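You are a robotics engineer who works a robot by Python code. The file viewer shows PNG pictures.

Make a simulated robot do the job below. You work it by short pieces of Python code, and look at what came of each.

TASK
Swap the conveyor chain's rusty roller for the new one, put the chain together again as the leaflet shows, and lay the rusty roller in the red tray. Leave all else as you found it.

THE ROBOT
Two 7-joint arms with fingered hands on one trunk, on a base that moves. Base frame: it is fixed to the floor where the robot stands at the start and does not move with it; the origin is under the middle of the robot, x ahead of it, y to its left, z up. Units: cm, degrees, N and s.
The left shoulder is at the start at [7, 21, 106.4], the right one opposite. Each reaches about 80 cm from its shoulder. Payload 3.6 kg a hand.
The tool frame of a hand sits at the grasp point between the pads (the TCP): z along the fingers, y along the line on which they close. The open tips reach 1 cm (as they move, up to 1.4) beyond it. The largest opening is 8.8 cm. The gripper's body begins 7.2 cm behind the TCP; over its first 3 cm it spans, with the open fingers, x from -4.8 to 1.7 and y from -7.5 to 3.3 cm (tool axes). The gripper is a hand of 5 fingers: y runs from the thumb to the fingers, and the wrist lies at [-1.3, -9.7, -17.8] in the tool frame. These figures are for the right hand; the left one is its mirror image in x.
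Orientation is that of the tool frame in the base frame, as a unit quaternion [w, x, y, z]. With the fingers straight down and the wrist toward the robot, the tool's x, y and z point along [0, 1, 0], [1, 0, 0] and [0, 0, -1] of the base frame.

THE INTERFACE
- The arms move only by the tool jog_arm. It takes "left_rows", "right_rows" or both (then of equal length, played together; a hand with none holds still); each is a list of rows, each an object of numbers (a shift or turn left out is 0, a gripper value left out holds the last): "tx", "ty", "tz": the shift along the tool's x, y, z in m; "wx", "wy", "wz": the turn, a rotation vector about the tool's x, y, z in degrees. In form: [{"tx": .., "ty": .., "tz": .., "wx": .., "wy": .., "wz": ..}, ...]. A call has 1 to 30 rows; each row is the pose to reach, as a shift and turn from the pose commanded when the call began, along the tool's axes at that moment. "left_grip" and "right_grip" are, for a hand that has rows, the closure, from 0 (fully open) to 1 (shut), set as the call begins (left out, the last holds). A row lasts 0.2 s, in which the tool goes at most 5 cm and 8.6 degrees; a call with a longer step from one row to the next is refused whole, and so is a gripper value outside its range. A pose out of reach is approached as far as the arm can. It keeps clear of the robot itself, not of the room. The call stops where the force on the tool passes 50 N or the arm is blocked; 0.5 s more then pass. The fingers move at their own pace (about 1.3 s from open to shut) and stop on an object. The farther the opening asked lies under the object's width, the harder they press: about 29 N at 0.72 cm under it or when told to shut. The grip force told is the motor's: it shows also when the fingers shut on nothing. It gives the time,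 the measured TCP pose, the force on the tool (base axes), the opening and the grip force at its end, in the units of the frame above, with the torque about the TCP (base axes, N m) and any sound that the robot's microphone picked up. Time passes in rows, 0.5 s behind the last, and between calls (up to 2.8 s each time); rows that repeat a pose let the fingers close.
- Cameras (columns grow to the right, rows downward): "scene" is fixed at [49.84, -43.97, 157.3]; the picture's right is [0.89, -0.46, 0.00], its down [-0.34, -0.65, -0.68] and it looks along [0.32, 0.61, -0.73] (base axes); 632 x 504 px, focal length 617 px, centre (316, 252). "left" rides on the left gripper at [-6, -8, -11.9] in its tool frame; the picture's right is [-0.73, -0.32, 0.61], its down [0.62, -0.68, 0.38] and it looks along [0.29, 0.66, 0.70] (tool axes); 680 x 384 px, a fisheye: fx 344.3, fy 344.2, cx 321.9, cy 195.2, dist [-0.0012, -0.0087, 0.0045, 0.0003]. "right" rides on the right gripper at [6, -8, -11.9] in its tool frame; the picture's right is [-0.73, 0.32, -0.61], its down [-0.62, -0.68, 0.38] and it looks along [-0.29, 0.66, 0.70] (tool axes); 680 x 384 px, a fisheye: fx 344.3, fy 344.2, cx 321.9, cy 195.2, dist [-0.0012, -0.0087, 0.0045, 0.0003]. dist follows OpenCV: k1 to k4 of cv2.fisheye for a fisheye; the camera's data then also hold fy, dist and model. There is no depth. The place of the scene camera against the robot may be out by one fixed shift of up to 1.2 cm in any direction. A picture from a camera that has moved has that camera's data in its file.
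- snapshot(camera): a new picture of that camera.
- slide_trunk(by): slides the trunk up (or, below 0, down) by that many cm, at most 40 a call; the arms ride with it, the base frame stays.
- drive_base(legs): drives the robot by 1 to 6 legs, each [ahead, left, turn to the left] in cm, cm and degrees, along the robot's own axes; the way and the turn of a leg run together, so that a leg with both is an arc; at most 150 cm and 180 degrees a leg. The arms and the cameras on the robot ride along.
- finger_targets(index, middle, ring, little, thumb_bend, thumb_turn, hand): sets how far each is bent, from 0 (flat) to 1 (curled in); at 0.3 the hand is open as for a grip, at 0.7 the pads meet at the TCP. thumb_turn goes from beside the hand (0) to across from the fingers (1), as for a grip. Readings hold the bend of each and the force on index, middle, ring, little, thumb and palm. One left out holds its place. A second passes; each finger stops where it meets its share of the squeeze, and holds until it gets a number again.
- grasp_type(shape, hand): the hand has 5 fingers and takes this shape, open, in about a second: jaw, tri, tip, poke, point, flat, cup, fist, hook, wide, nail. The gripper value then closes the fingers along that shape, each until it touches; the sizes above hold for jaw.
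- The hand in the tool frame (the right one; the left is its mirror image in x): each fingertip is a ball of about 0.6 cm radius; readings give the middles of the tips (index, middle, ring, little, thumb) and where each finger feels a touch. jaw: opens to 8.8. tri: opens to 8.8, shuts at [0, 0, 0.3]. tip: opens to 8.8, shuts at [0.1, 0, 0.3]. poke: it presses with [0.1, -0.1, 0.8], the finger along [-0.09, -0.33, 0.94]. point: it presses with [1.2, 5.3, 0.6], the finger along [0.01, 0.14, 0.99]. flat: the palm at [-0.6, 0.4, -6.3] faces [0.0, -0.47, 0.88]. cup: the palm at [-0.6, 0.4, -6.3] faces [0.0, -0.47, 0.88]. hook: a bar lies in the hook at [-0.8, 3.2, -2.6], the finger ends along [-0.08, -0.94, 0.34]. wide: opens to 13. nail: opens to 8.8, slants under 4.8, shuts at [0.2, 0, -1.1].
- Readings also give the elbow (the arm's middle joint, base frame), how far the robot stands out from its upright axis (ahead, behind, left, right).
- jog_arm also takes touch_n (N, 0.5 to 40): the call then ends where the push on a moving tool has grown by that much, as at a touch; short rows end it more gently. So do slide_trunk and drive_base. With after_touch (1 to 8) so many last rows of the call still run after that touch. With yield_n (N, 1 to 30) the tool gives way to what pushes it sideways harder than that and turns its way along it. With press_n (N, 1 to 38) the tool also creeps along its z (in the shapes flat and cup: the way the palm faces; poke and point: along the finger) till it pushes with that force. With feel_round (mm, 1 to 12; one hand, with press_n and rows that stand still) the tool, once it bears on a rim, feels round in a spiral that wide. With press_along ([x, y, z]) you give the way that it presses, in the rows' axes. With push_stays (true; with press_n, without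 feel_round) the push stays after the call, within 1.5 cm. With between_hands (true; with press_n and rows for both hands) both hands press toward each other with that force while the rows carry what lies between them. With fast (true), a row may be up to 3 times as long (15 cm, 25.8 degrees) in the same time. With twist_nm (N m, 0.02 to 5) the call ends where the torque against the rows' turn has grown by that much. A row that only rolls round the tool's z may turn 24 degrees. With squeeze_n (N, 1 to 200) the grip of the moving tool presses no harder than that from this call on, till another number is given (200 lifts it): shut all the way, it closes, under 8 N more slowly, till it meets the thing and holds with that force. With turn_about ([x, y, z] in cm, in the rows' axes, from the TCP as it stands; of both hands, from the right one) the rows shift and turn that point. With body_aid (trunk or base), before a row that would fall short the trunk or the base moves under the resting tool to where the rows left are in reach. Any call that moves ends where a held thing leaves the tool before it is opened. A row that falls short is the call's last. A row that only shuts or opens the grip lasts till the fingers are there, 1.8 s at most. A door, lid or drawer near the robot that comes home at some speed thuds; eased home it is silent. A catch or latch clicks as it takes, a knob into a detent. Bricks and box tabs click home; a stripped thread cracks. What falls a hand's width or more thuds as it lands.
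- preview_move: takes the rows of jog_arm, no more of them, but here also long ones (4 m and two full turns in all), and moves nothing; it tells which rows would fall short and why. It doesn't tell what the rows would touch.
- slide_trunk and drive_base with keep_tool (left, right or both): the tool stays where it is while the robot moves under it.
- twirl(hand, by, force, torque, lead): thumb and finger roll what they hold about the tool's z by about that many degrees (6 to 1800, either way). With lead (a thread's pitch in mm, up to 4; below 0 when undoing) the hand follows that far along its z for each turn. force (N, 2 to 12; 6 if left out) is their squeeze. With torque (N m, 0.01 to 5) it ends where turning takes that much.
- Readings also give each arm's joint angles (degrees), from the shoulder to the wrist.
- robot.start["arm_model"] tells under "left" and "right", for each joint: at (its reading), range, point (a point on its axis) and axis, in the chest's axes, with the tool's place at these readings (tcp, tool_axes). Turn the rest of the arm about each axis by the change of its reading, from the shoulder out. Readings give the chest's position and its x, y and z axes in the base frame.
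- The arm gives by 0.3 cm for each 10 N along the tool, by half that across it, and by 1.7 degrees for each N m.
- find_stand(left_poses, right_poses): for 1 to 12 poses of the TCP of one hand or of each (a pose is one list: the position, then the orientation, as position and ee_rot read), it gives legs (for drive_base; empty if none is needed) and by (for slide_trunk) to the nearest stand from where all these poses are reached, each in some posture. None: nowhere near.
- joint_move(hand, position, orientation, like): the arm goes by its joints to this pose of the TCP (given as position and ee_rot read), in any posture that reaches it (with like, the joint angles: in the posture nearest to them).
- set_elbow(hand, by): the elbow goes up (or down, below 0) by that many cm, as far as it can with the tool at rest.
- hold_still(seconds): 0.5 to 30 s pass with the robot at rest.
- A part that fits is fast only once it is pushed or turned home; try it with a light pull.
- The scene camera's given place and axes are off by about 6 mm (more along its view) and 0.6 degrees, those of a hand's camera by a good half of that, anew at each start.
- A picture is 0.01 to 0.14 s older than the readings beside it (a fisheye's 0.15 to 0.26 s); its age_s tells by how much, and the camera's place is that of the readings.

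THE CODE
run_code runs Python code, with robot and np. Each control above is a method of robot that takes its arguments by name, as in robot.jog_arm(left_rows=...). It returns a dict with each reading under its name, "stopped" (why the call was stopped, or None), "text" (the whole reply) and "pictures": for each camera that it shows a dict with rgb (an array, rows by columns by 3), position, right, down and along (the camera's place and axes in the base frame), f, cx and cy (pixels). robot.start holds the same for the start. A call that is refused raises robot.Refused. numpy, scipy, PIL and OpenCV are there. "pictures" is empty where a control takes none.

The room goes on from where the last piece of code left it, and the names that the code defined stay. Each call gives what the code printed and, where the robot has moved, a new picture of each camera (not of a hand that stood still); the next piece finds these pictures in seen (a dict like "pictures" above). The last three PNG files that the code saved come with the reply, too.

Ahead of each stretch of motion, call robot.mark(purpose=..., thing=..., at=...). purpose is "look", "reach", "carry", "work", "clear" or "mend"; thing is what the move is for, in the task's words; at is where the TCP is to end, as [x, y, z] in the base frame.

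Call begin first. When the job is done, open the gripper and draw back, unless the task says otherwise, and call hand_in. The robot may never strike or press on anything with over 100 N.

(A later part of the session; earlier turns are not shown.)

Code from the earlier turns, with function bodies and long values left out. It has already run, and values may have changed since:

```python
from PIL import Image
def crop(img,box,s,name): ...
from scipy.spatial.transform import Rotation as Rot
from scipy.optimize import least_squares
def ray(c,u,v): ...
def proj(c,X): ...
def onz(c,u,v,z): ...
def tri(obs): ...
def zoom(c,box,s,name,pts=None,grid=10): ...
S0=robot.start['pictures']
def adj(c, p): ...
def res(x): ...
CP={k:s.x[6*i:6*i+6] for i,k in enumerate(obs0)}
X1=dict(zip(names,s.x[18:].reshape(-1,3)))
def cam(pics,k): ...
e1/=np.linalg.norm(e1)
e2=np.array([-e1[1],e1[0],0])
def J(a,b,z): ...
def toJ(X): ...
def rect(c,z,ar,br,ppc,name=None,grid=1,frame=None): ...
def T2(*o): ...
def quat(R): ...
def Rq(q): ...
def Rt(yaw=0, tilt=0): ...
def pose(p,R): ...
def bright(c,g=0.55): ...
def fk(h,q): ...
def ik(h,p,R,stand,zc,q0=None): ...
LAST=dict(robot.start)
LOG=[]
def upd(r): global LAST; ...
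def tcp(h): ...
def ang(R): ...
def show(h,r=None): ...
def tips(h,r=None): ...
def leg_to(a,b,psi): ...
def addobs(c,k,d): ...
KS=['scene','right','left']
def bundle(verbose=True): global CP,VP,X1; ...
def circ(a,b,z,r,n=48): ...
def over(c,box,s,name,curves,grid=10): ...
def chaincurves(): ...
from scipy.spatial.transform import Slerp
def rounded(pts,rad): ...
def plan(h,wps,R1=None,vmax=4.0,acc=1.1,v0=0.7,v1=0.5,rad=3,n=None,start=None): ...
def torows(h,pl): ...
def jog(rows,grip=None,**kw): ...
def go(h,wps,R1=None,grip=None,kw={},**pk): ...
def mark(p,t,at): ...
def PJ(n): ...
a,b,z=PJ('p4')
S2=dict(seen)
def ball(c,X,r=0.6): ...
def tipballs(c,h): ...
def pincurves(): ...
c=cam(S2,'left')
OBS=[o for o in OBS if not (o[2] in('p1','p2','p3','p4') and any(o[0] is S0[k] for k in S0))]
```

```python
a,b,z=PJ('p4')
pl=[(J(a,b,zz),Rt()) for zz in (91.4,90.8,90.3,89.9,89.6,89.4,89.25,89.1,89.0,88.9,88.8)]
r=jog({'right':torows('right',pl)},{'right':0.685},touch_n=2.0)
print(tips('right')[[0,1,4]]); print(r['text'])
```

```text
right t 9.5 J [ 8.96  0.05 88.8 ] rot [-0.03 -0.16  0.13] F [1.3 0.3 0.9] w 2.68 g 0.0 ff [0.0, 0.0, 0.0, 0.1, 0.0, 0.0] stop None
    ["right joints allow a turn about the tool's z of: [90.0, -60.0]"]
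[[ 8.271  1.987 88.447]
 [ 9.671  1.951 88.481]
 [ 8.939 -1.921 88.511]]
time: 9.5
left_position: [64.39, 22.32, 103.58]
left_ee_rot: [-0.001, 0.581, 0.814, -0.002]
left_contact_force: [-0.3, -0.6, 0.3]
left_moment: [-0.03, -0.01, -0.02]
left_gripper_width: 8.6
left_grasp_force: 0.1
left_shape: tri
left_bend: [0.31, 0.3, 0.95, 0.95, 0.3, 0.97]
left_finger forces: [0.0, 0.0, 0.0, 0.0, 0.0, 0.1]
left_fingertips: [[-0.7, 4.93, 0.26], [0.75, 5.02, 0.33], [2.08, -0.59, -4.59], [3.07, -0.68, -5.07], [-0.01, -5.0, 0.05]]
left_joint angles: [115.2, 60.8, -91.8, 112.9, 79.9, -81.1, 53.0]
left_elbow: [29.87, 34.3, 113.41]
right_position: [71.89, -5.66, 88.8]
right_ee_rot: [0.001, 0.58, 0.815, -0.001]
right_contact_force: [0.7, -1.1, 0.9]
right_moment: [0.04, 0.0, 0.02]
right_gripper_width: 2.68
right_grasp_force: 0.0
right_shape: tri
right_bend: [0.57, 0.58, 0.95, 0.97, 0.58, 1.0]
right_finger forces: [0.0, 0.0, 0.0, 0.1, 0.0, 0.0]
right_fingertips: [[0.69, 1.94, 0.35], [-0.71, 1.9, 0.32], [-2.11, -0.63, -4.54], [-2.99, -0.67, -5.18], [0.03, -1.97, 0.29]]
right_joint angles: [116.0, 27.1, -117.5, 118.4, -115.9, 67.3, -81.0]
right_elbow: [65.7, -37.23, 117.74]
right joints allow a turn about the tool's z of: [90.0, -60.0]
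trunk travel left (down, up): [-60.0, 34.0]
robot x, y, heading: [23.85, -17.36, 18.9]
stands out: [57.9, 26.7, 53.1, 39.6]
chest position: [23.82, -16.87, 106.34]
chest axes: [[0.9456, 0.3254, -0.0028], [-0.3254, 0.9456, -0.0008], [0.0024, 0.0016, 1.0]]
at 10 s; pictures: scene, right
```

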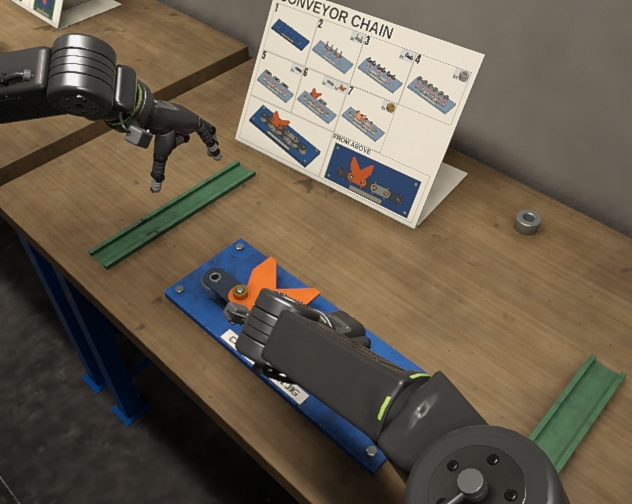

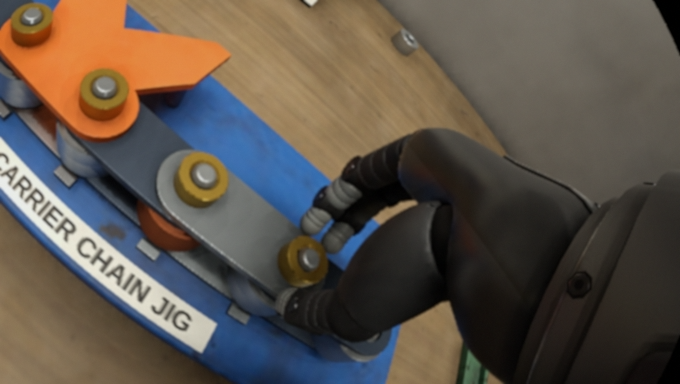

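```python
S3=dict(seen); S3['left']=robot.snapshot(camera='left')['pictures']['left']
c=cam(S3,'right')
over(bright(c,0.7),(160,140,380,340),6,'a.png',pincurves()+tipballs(c,'right'))
over(c,(0,0,240,160),6,'b.png',pincurves())
c=cam(S3,'left')
over(bright(c,0.7),(600,40,680,170),9,'c.png',pincurves()+tipballs(c,'right'));
```

```text
at 10 s; pictures: a.png, b.png, c.png
```

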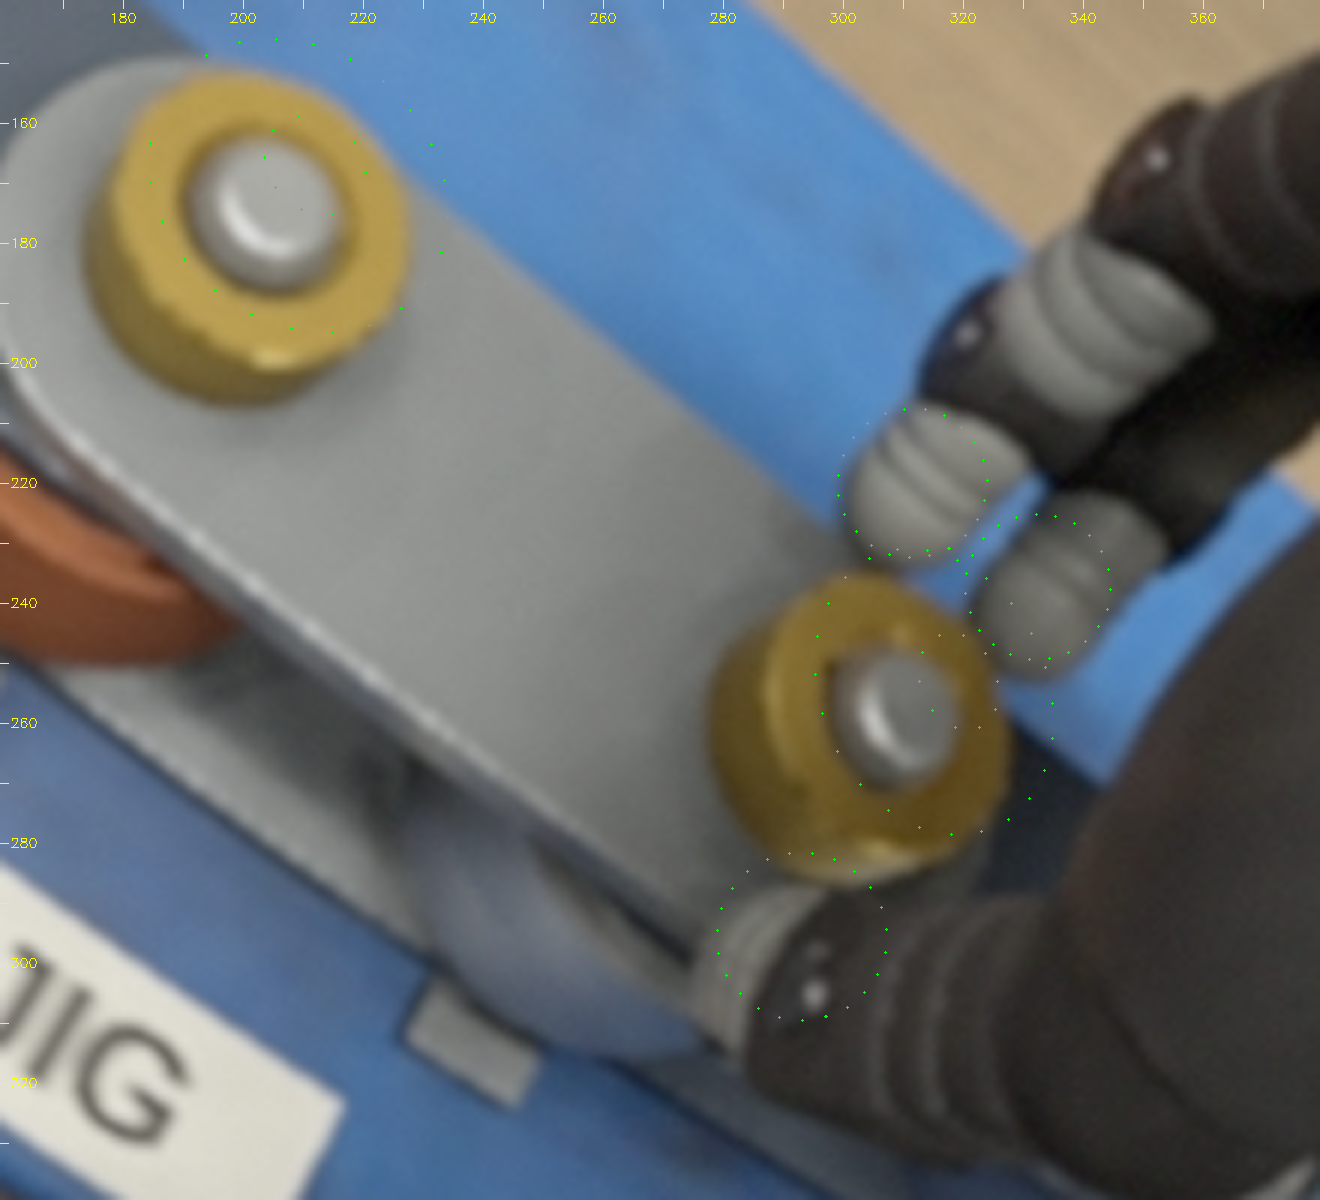

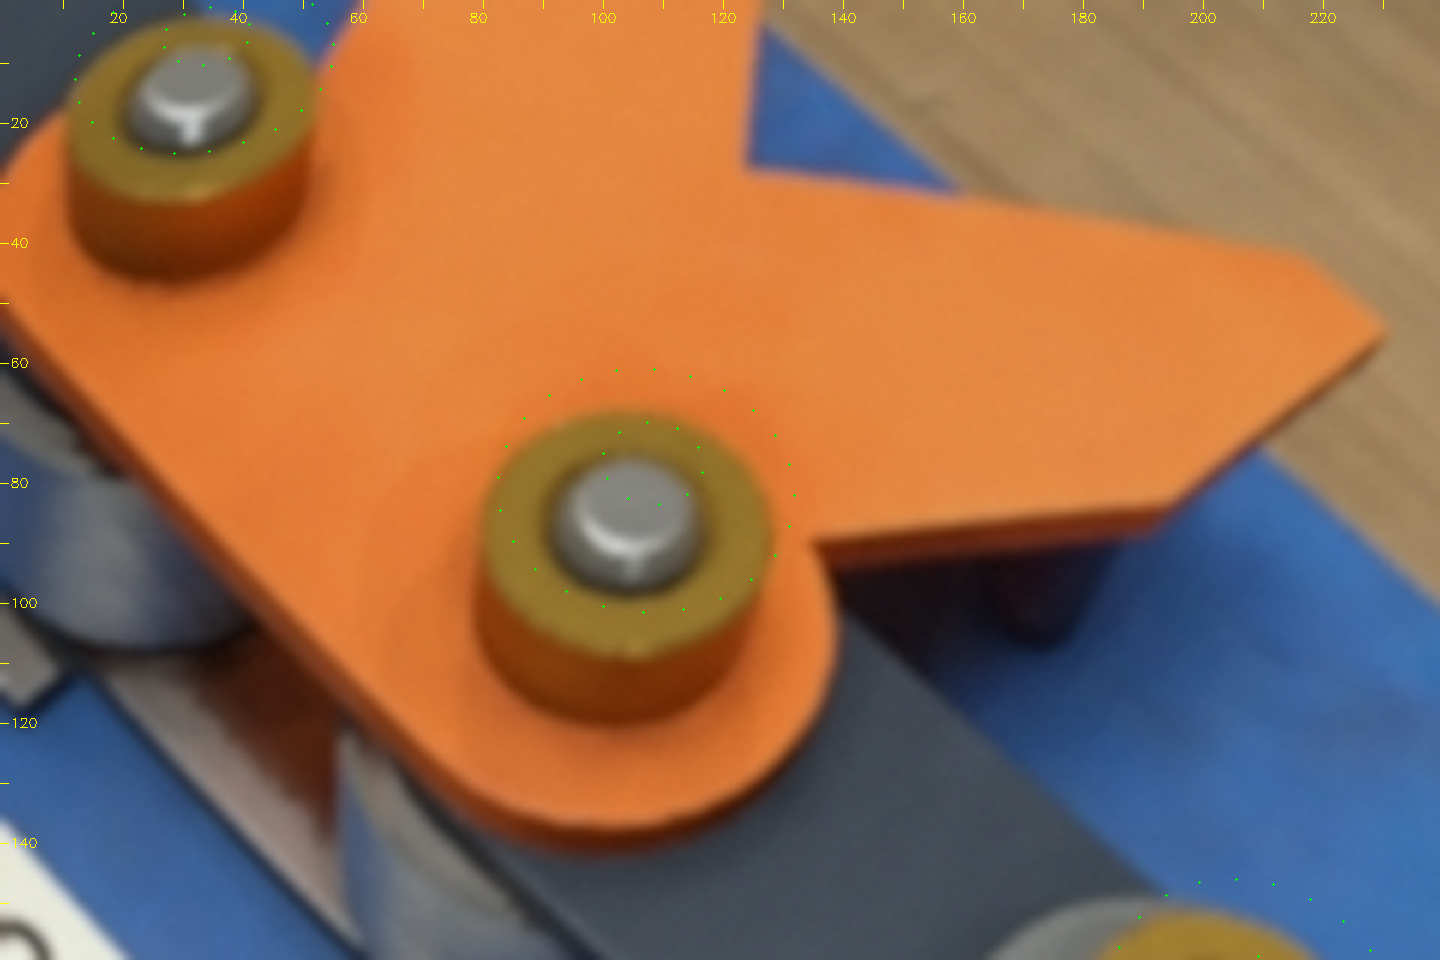

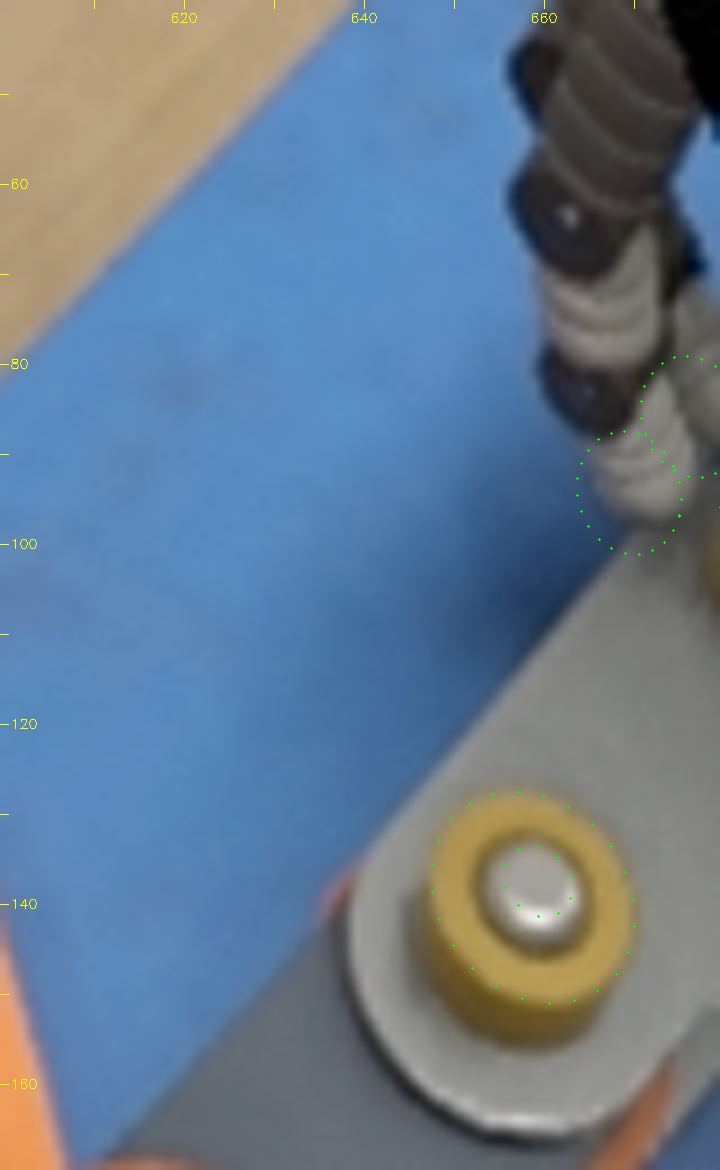

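```python
r=robot.snapshot(camera='right'); print(r['text'][:1500]); c2=r['pictures']['right']
print({k:v for k,v in c2.items() if k!='rgb'}); print({k:v for k,v in S3['right'].items() if k!='rgb'})
print(np.abs(c2['rgb'].astype(float)-S3['right']['rgb']).mean())
def pnp(c,d,rot_sig=0.3,pts=None):
    pts=X1 if pts is None else pts
    def f(p):
        cc=dict(c); Rm=Rot.from_rotvec(np.radians(p[3:])).as_matrix()
        cc['position']=c['position']+p[:3]
        for k in ('right','down','along'): cc[k]=Rm@c[k]
        return np.r_[np.concatenate([(proj(cc,pts[n])-uv)/0.5 for n,uv in d.items()]),p[3:]/rot_sig]
    s=least_squares(f,np.zeros(6)); p=s.x
    return np.array([p[:3]@e1,p[:3]@e2,p[2]]).round(2),p[3:].round(2),np.abs(s.fun[:-3]*0.5).max().round(2)
d=dict(p3=(268/6+159.5,197/6+139.5),p4=(908/6+159.5,707/6+139.5),p1=(196/6-.5,77/6-.5),p2=(632/6-.5,503/6-.5),notch=(745/6-.5,166/6-.5),tipR=(1388/6-.5,326/6-.5))
print(pnp(cam(S3,'right'),d))
c=adj(c2,CP['right'])
over(bright(c,0.7),(160,140,380,340),6,'a.png',pincurves()+tipballs(c,'right'));
```

```text
taken
{'position': array([ 62.33,  -2.61, 100.75]), 'right': array([ 0.543, -0.581,  0.607]), 'down': array([-0.442, -0.812, -0.382]), 'along': array([ 0.714, -0.061, -0.697]), 'f': 344.3, 'cx': 321.9, 'cy': 195.2, 'fy': 344.2, 'dist': array([-0.001, -0.009,  0.004,  0.   ]), 'model': 'fisheye', 'age_s': 0.253}
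{'position': array([ 62.33,  -2.61, 100.75]), 'right': array([ 0.543, -0.581,  0.607]), 'down': array([-0.442, -0.812, -0.382]), 'along': array([ 0.714, -0.061, -0.697]), 'f': 344.3, 'cx': 321.9, 'cy': 195.2, 'fy': 344.2, 'dist': array([-0.001, -0.009,  0.004,  0.   ]), 'model': 'fisheye', 'age_s': 0.253}
4.521964358660131
(array([0.09, 0.15, 0.5 ]), array([-0.21,  0.22,  0.27]), np.float64(0.83))
at 10 s; pictures: a.png
```

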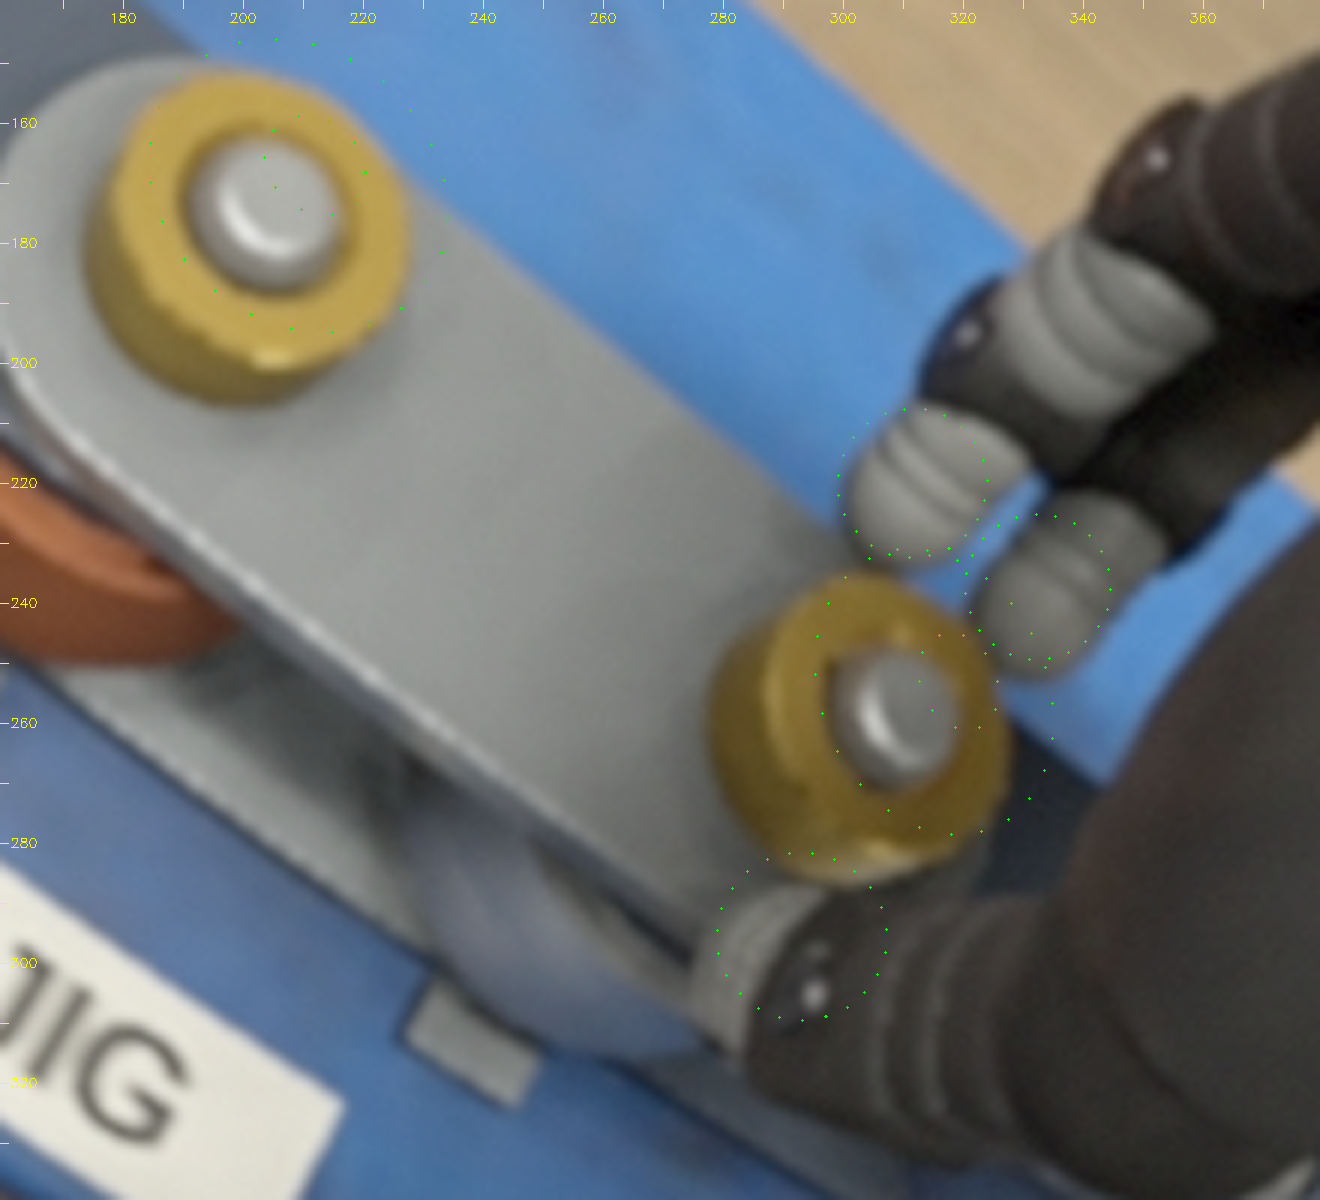

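```python
r=upd(robot.hold_still(seconds=0.5)); show('right'); print(LAST['right_fingertips'])
def snap(*ks): return {k:robot.snapshot(camera=k)['pictures'][k] for k in ks}
S4=snap('right','left')
c=cam(S4,'right')
over(bright(c,0.7),(160,140,380,340),6,'a.png',pincurves()+tipballs(c,'right'))
c=cam(S4,'left')
over(bright(c,0.7),(600,40,680,170),9,'c.png',pincurves()+tipballs(c,'right'));
```

```text
right t 10.0 J [ 8.96  0.05 88.78] rot [-0.03 -0.16  0.13] F [ 0.3  0.1 -0.5] w 2.68 g 0.2 ff [0.0, 0.0, 0.1, 0.1, 0.0, 0.0] stop None
[[0.69, 1.94, 0.35], [-0.71, 1.9, 0.32], [-2.11, -0.63, -4.54], [-2.99, -0.67, -5.18], [0.03, -1.97, 0.29]]
at 10 s; pictures: scene, a.png, c.png
```

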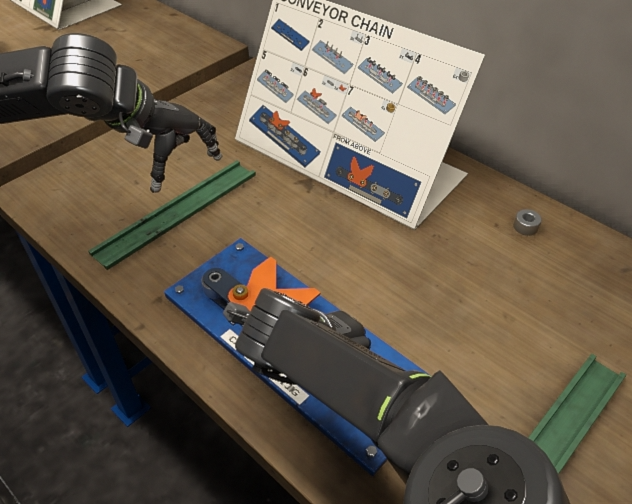

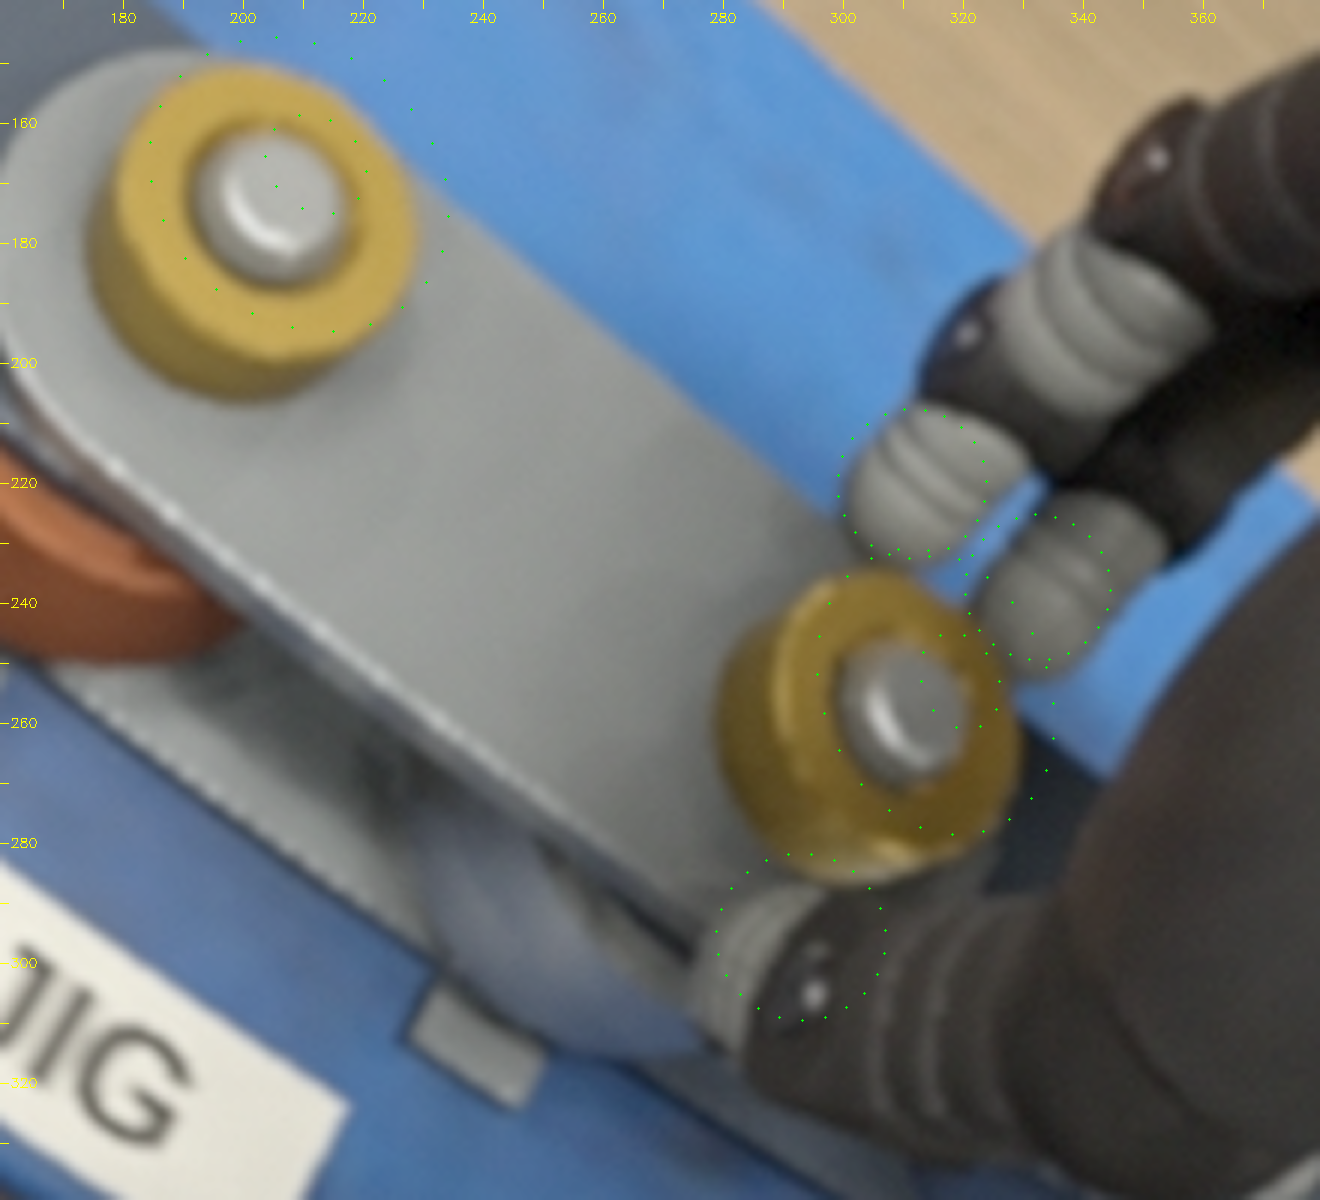

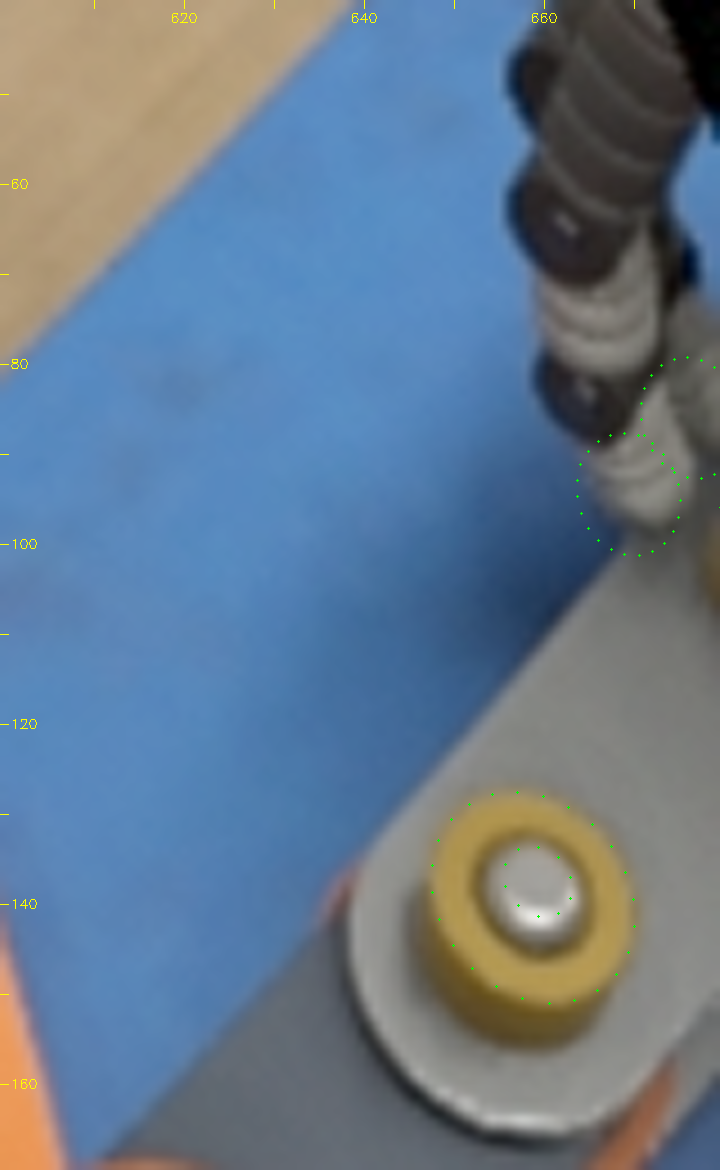

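```python
c=cam(S4,'right')
over(c,(0,0,240,160),6,'b.png',pincurves())
d2=dict(p3=(190.7,202.5),p4=(282.8,272.8),p1=(34,58.2),p2=(101.7,125.7),notch=(117,66.7),tipR=(215.5,87.3))
for sg in (0.01,0.3,3):
    print(sg,pnp(cam(S2,'right'),d2,sg),pnp(cam(S3,'right'),d,sg))
print(toJ(S2['right']['position']),toJ(S3['right']['position']),toJ(S4['right']['position']))
for r in LOG[-3:]: print(r['time'],r['right_joint angles'],toJ(r['right_position']),r['chest position'],r['chest axes'], fk('right',r['right_joint angles'])[0])
```

```text
0.01 (array([-0.  , -0.03, -0.01]), array([-0., -0.,  0.]), np.float64(0.2)) (array([0.07, 0.08, 0.44]), array([-0.,  0.,  0.]), np.float64(1.36))
0.3 (array([-0.  , -0.03, -0.01]), array([-0.01, -0.02,  0.03]), np.float64(0.17)) (array([0.09, 0.15, 0.5 ]), array([-0.21,  0.22,  0.27]), np.float64(0.83))
3 (array([-0.01, -0.03, -0.01]), array([-0.02, -0.03,  0.03]), np.float64(0.18)) (array([0.11, 0.19, 0.53]), array([-0.24,  0.39,  0.31]), np.float64(0.73))
[  2.713  -7.973 104.1  ] [  2.969  -7.998 100.75 ] [  2.969  -7.998 100.73 ]
6.9 [119.5, 27.4, -115.4, 117.9, -110.7, 68.3, -84.0] [ 8.648  0.021 92.04 ] [23.81, -16.86, 106.34] [[0.9456, 0.3254, -0.0028], [-0.3255, 0.9456, -0.0008], [0.0024, 0.0017, 1.0]] [ 48.834  -4.737 -14.104]
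9.5 [116.0, 27.1, -117.5, 118.4, -115.9, 67.3, -81.0] [ 8.964  0.049 88.8  ] [23.82, -16.87, 106.34] [[0.9456, 0.3254, -0.0028], [-0.3254, 0.9456, -0.0008], [0.0024, 0.0016, 1.0]] [ 48.908  -4.985 -17.175]
10.0 [116.0, 27.1, -117.5, 118.4, -115.9, 67.3, -81.0] [ 8.964  0.049 88.78 ] [23.81, -16.87, 106.34] [[0.9456, 0.3254, -0.0028], [-0.3254, 0.9456, -0.0008], [0.0024, 0.0016, 1.0]] [ 48.908  -4.985 -17.175]
at 10 s; pictures: b.png
```

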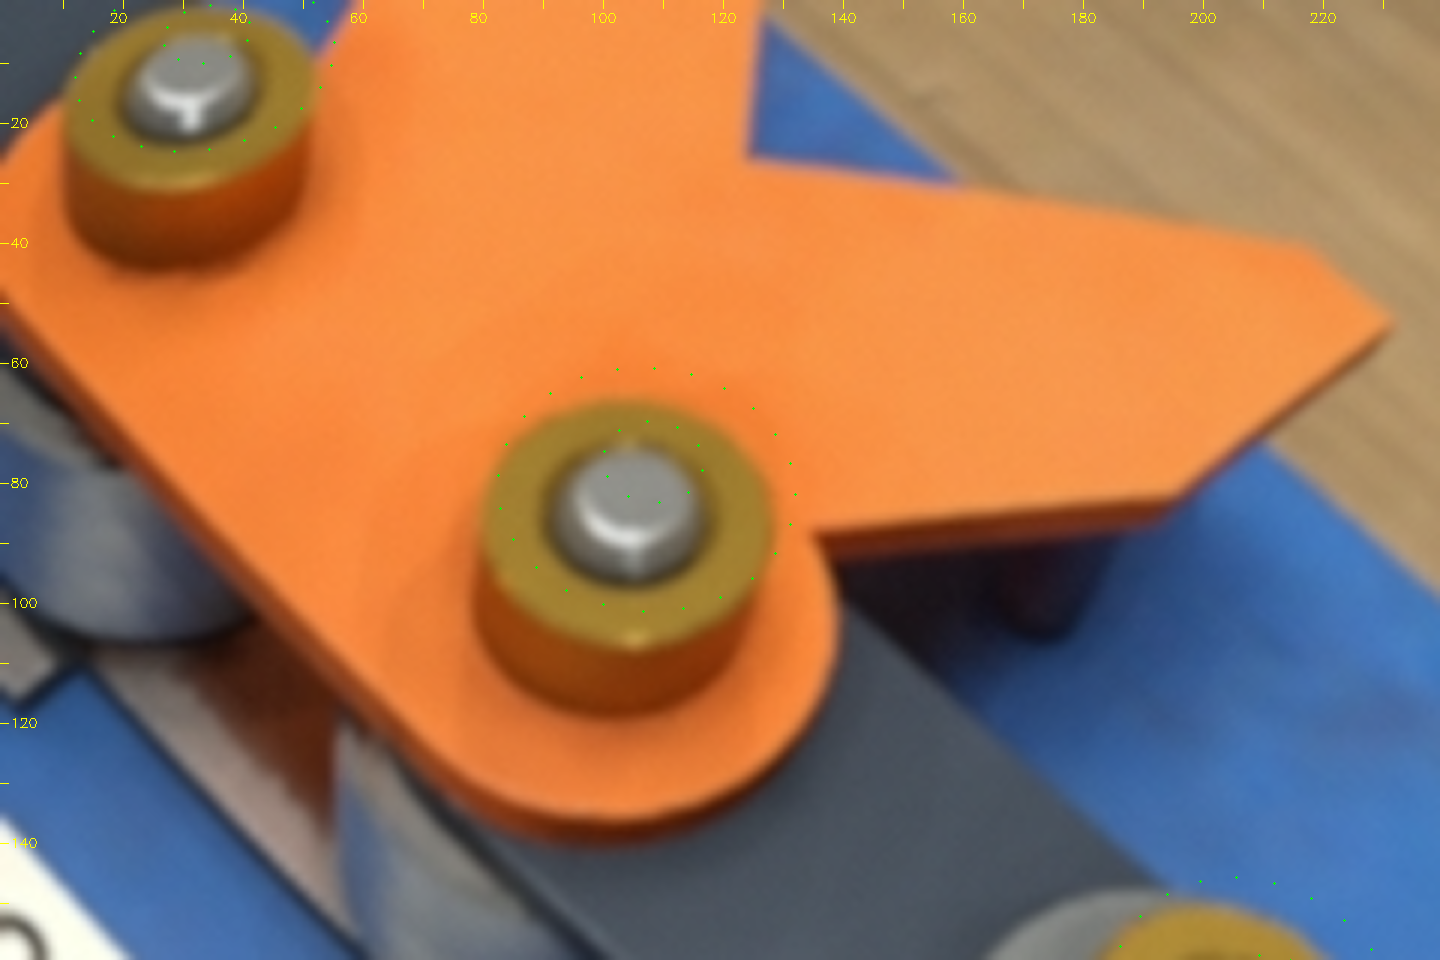

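```python
Z=dict(tx=0.,ty=0.,tz=0.)
r=jog({'right':[Z]},{'right':1.0},squeeze_n=10)
print(LAST['right_fingertips']); print([l for l in r['text'].split('\n') if 'touch' in l])
S5=snap('right'); c=cam(S5,'right')
over(bright(c,0.7),(240,180,380,340),7,'a.png',tipballs(c,'right'));
```

```text
right t 11.1 J [ 9.16  0.14 88.82] rot [-0.09 -0.07  0.06] F [-0.1  1.9  0.5] w 1.78 g 9.8 ff [5.9, 5.2, 0.0, 0.1, 7.9, 0.0] stop None
    ["right joints allow a turn about the tool's z of: [90.0, -60.0]"]
[[0.78, 1.71, 0.36], [-0.67, 1.74, 0.44], [-2.15, -0.61, -4.84], [-2.98, -0.66, -5.51], [0.01, -1.62, 0.2]]
['right_touch: [[0.94, 1.69, 1.04], [-0.38, 1.59, 1.03], -, -, [0.34, -1.72, 0.85]]']
at 11 s; pictures: scene, right, a.png
```

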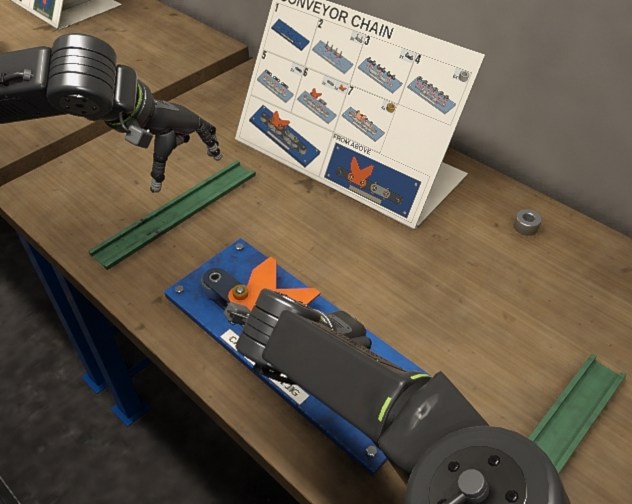

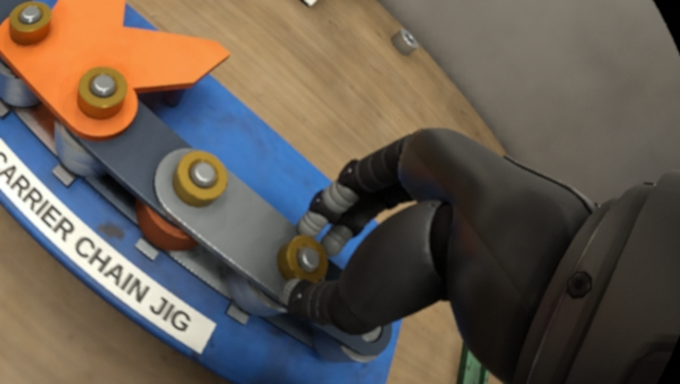

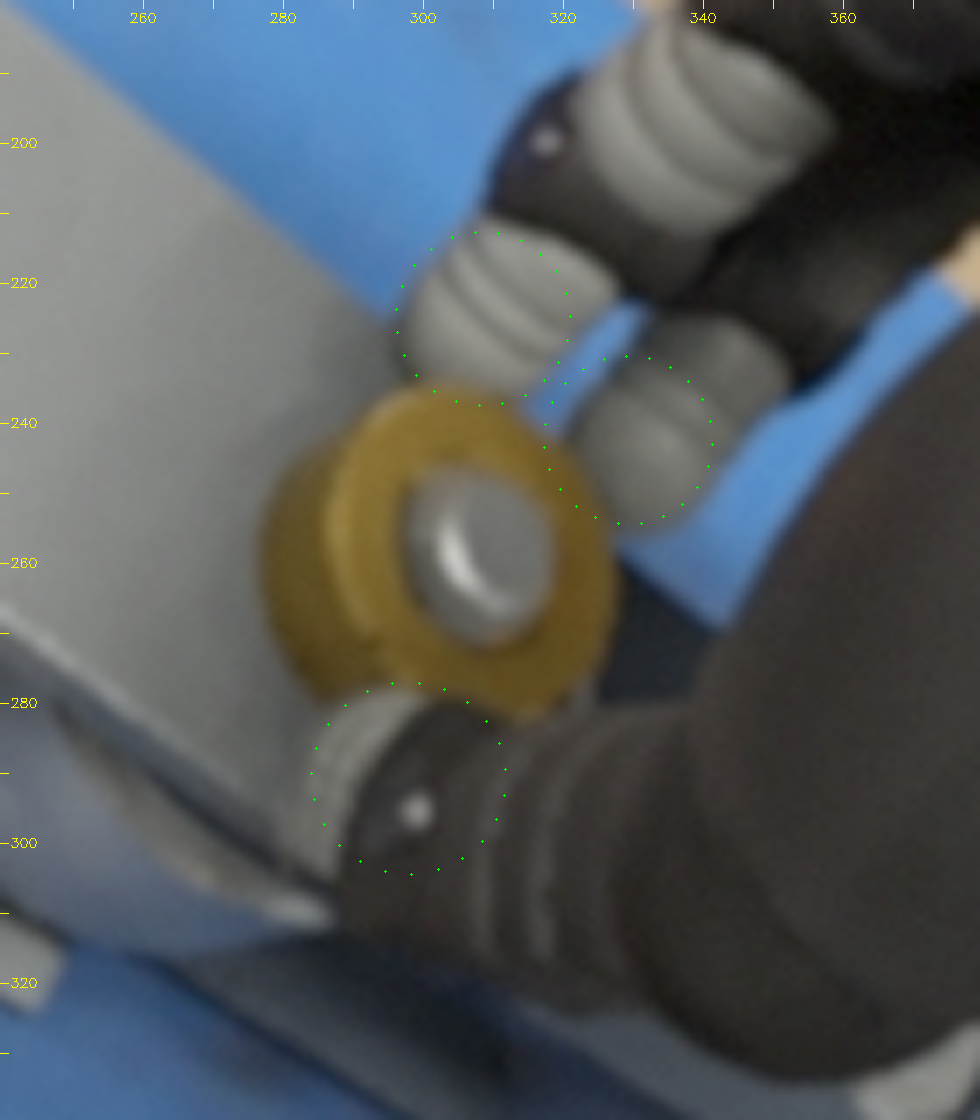

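```python
d4=dict(p3=(275/6+159.5,187/6+139.5),p4=(918/6+159.5,696/6+139.5),p1=(196/6-.5,63/6-.5),p2=(635/6-.5,490/6-.5),notch=(747/6-.5,156/6-.5),tipR=(1395/6-.5,320/6-.5))
def pnpcam(c,d,rot_sig=0.15,pts=None):
    pts=X1 if pts is None else pts
    def mk(p):
        cc=dict(c); Rm=Rot.from_rotvec(np.radians(p[3:])).as_matrix(); cc['position']=c['position']+p[:3]
        for k in ('right','down','along'): cc[k]=Rm@c[k]
        return cc
    s=least_squares(lambda p:np.r_[np.concatenate([(proj(mk(p),pts[n])-uv)/0.5 for n,uv in d.items()]),p[3:]/rot_sig],np.zeros(6))
    print('pnp shift',np.round([s.x[:3]@e1,s.x[:3]@e2,s.x[2]],2),s.x[3:].round(2),'res',np.abs(s.fun[:-3]*.5).max().round(2))
    return mk(s.x)
c4=pnpcam(cam(S4,'right'),d4)
cs=[]
for n in ('p1','p2','p3','p4'):
    a,b,z=PJ(n); cs+=[circ(a,b,89.25,1.08,36),circ(a,b,88.23,1.08,36),circ(a,b,88.23,1.8,48),circ(a,b,89.25,0.58,18)]
over(c4,(0,0,250,230),5.6,'a.png',cs)
ims=[zoom(bright(S['right'],0.7),(255,205,355,325),7,'tmp.jpg') for S in (S4,S5)]
Image.fromarray(np.hstack(ims)).save('b.png')
```

```text
pnp shift [0.1  0.08 0.37] [-0.11  0.05  0.16] res 0.93
at 11 s; pictures: a.png, b.png
```

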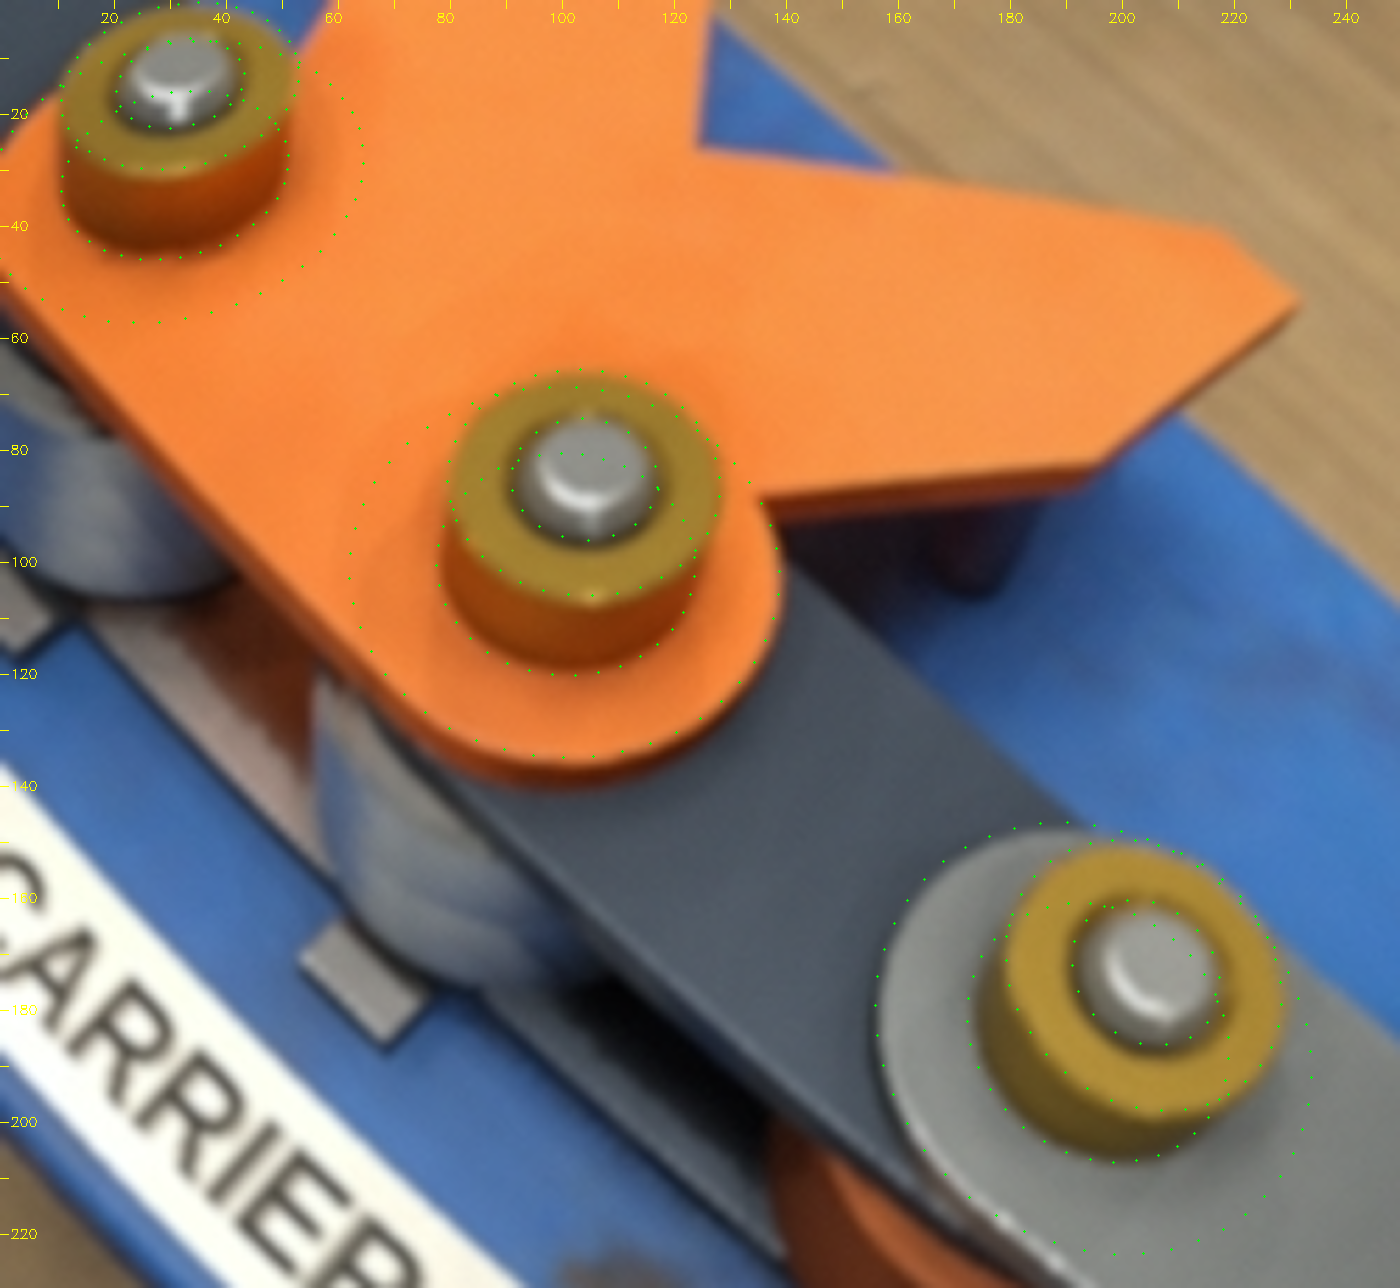

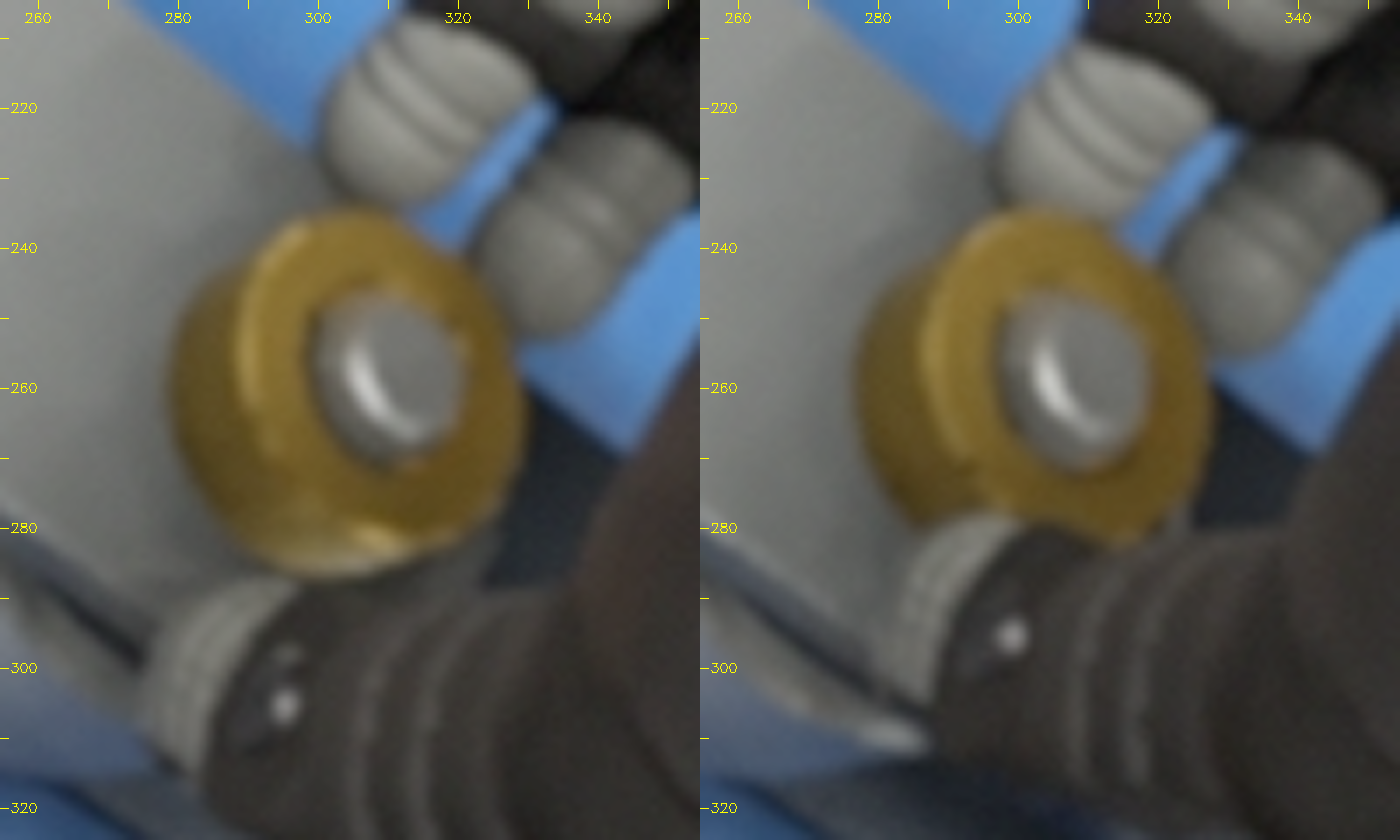

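```python
def toolcam(h):
    s=1 if h=='right' else -1
    c=dict(S0[h]); c['position']=np.array([6.*s,-8,-11.93])
    c['right']=np.array([-0.7257,0.3225*s,-0.6077*s]); c['down']=np.array([-0.6237*s,-0.6813,0.3832]); c['along']=np.array([-0.2903*s,0.6571,0.6956])
    return adj(c,CP[h])
def axes(c): return np.array([c['right'],c['down'],c['along']]).T
def tool_from_cam(h,c):
    t=toolcam(h); R=axes(c)@axes(t).T; return c['position']-R@t['position'],R
import inspect
addobs(S4['right'],'right',d4)
src_sig=np.array([.08,.08,.08,.1,.1,.1])
def bundle(verbose=True):
    global CP,X1
    views=[]
    for c,k,n,uv in OBS:
        if k!='scene' and not any(c is v for v in views): views.append(c)
    vi=[next((i for i,v in enumerate(views) if v is c),-1) for c,k,n,uv in OBS]
    nm=sorted({o[2] for o in OBS}); nv=len(views)
    for n in nm:
        if n not in X1: X1[n]=tri([(adj(c,CP[k]),*uv) for c,k,n2,uv in OBS if n2==n])[0]
    def res(x,det=False):
        X=x[18+6*nv:].reshape(-1,3); r=[]; cache={}
        for (c,k,n,uv),i in zip(OBS,vi):
            if id(c) not in cache:
                p=x[6*KS.index(k):6*KS.index(k)+6]+(x[18+6*i:24+6*i] if i>=0 else 0); cache[id(c)]=adj(c,p)
            r+=list((proj(cache[id(c)],X[nm.index(n)])-uv)/0.4)
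        if det: return np.array(r).reshape(-1,2)*0.4
        r+=list(x[0:3]/0.7)+list(x[3:6]/0.4)+list(x[6:9]/0.22)+list(x[9:12]/0.25)+list(x[12:15]/0.22)+list(x[15:18]/0.25)
        r+=list((x[18:18+6*nv].reshape(-1,6)/src_sig).ravel())
        g=lambda n:X[nm.index(n)]
        for grp in (['BL','FL','BR','FR'],['p1','p2','p3','p4'],['b0','b5'],['notch','tipR','tipL']):
            z=np.array([g(n)[2] for n in grp]); r+=list((z-z.mean())/0.02)
        return np.array(r)
    s=least_squares(res,np.r_[np.concatenate([CP[k] for k in KS]),np.zeros(6*nv),np.concatenate([X1[n] for n in nm])])
    CP={k:s.x[6*i:6*i+6] for i,k in enumerate(KS)}; X1=dict(zip(nm,s.x[18+6*nv:].reshape(-1,3)))
    e=res(s.x,True); print('cost',s.cost,'rms',np.sqrt((e**2).mean()),'max',np.abs(e).max()); print(s.x[:18+6*nv].reshape(-1,6).round(2))
    if verbose:
        for n in nm: print(n,toJ(X1[n]).round(2))
bundle()
c4=pnpcam(cam(S4,'right'),d4); p,R=tool_from_cam('right',c4); print(toJ(p),ang(R), 'pin in tool',R.T@(X1['p4']-p))
t=toolcam('right'); print(proj(t,np.array(LAST['right_fingertips'])[[0,1,4]]))
```

```text
cost 20.708695676751002 rms 0.20219341078618336 max 0.605133989644429
[[-0.24  0.57  0.16  0.24  0.16  0.23]
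 [ 0.09 -0.01  0.12 -0.08  0.31 -0.16]
 [-0.07 -0.04 -0.02 -0.05  0.1   0.11]
 [ 0.    0.01  0.04 -0.04  0.04  0.  ]
 [ 0.05  0.02 -0.02 -0.01  0.04  0.02]
 [ 0.02 -0.01  0.01  0.01  0.02  0.01]
 [-0.06 -0.02  0.02 -0.   -0.03  0.  ]
 [-0.15  0.07  0.05 -0.03 -0.02  0.04]
 [ 0.14 -0.06 -0.09  0.05  0.01 -0.07]]
BL [-18.98   8.72  84.09]
BR [19.29  8.66 84.09]
FL [-18.99  -3.68  84.09]
FR [19.28 -3.7  84.1 ]
b0 [-14.3    0.03  87.42]
b5 [14.59  0.01 87.42]
notch [-5.63  4.17 88.06]
p1 [-8.54 -0.   89.33]
p2 [-2.75 -0.03 89.32]
p3 [ 3.02 -0.05 89.32]
p4 [ 8.82 -0.01 89.32]
tipL [-10.81   8.17  88.05]
tipR [-0.45  8.17 88.06]
pnp shift [0.04 0.03 0.19] [-0.06  0.01  0.09] res 0.46
[ 8.999  0.014 88.974] [-0.16 -0.04  0.11] pin in tool [ 0.175 -0.024 -0.349]
[[306.539 223.376]
 [327.542 241.08 ]
 [295.011 289.835]]
at 11 s; pictures: none, as the robot has not moved
```

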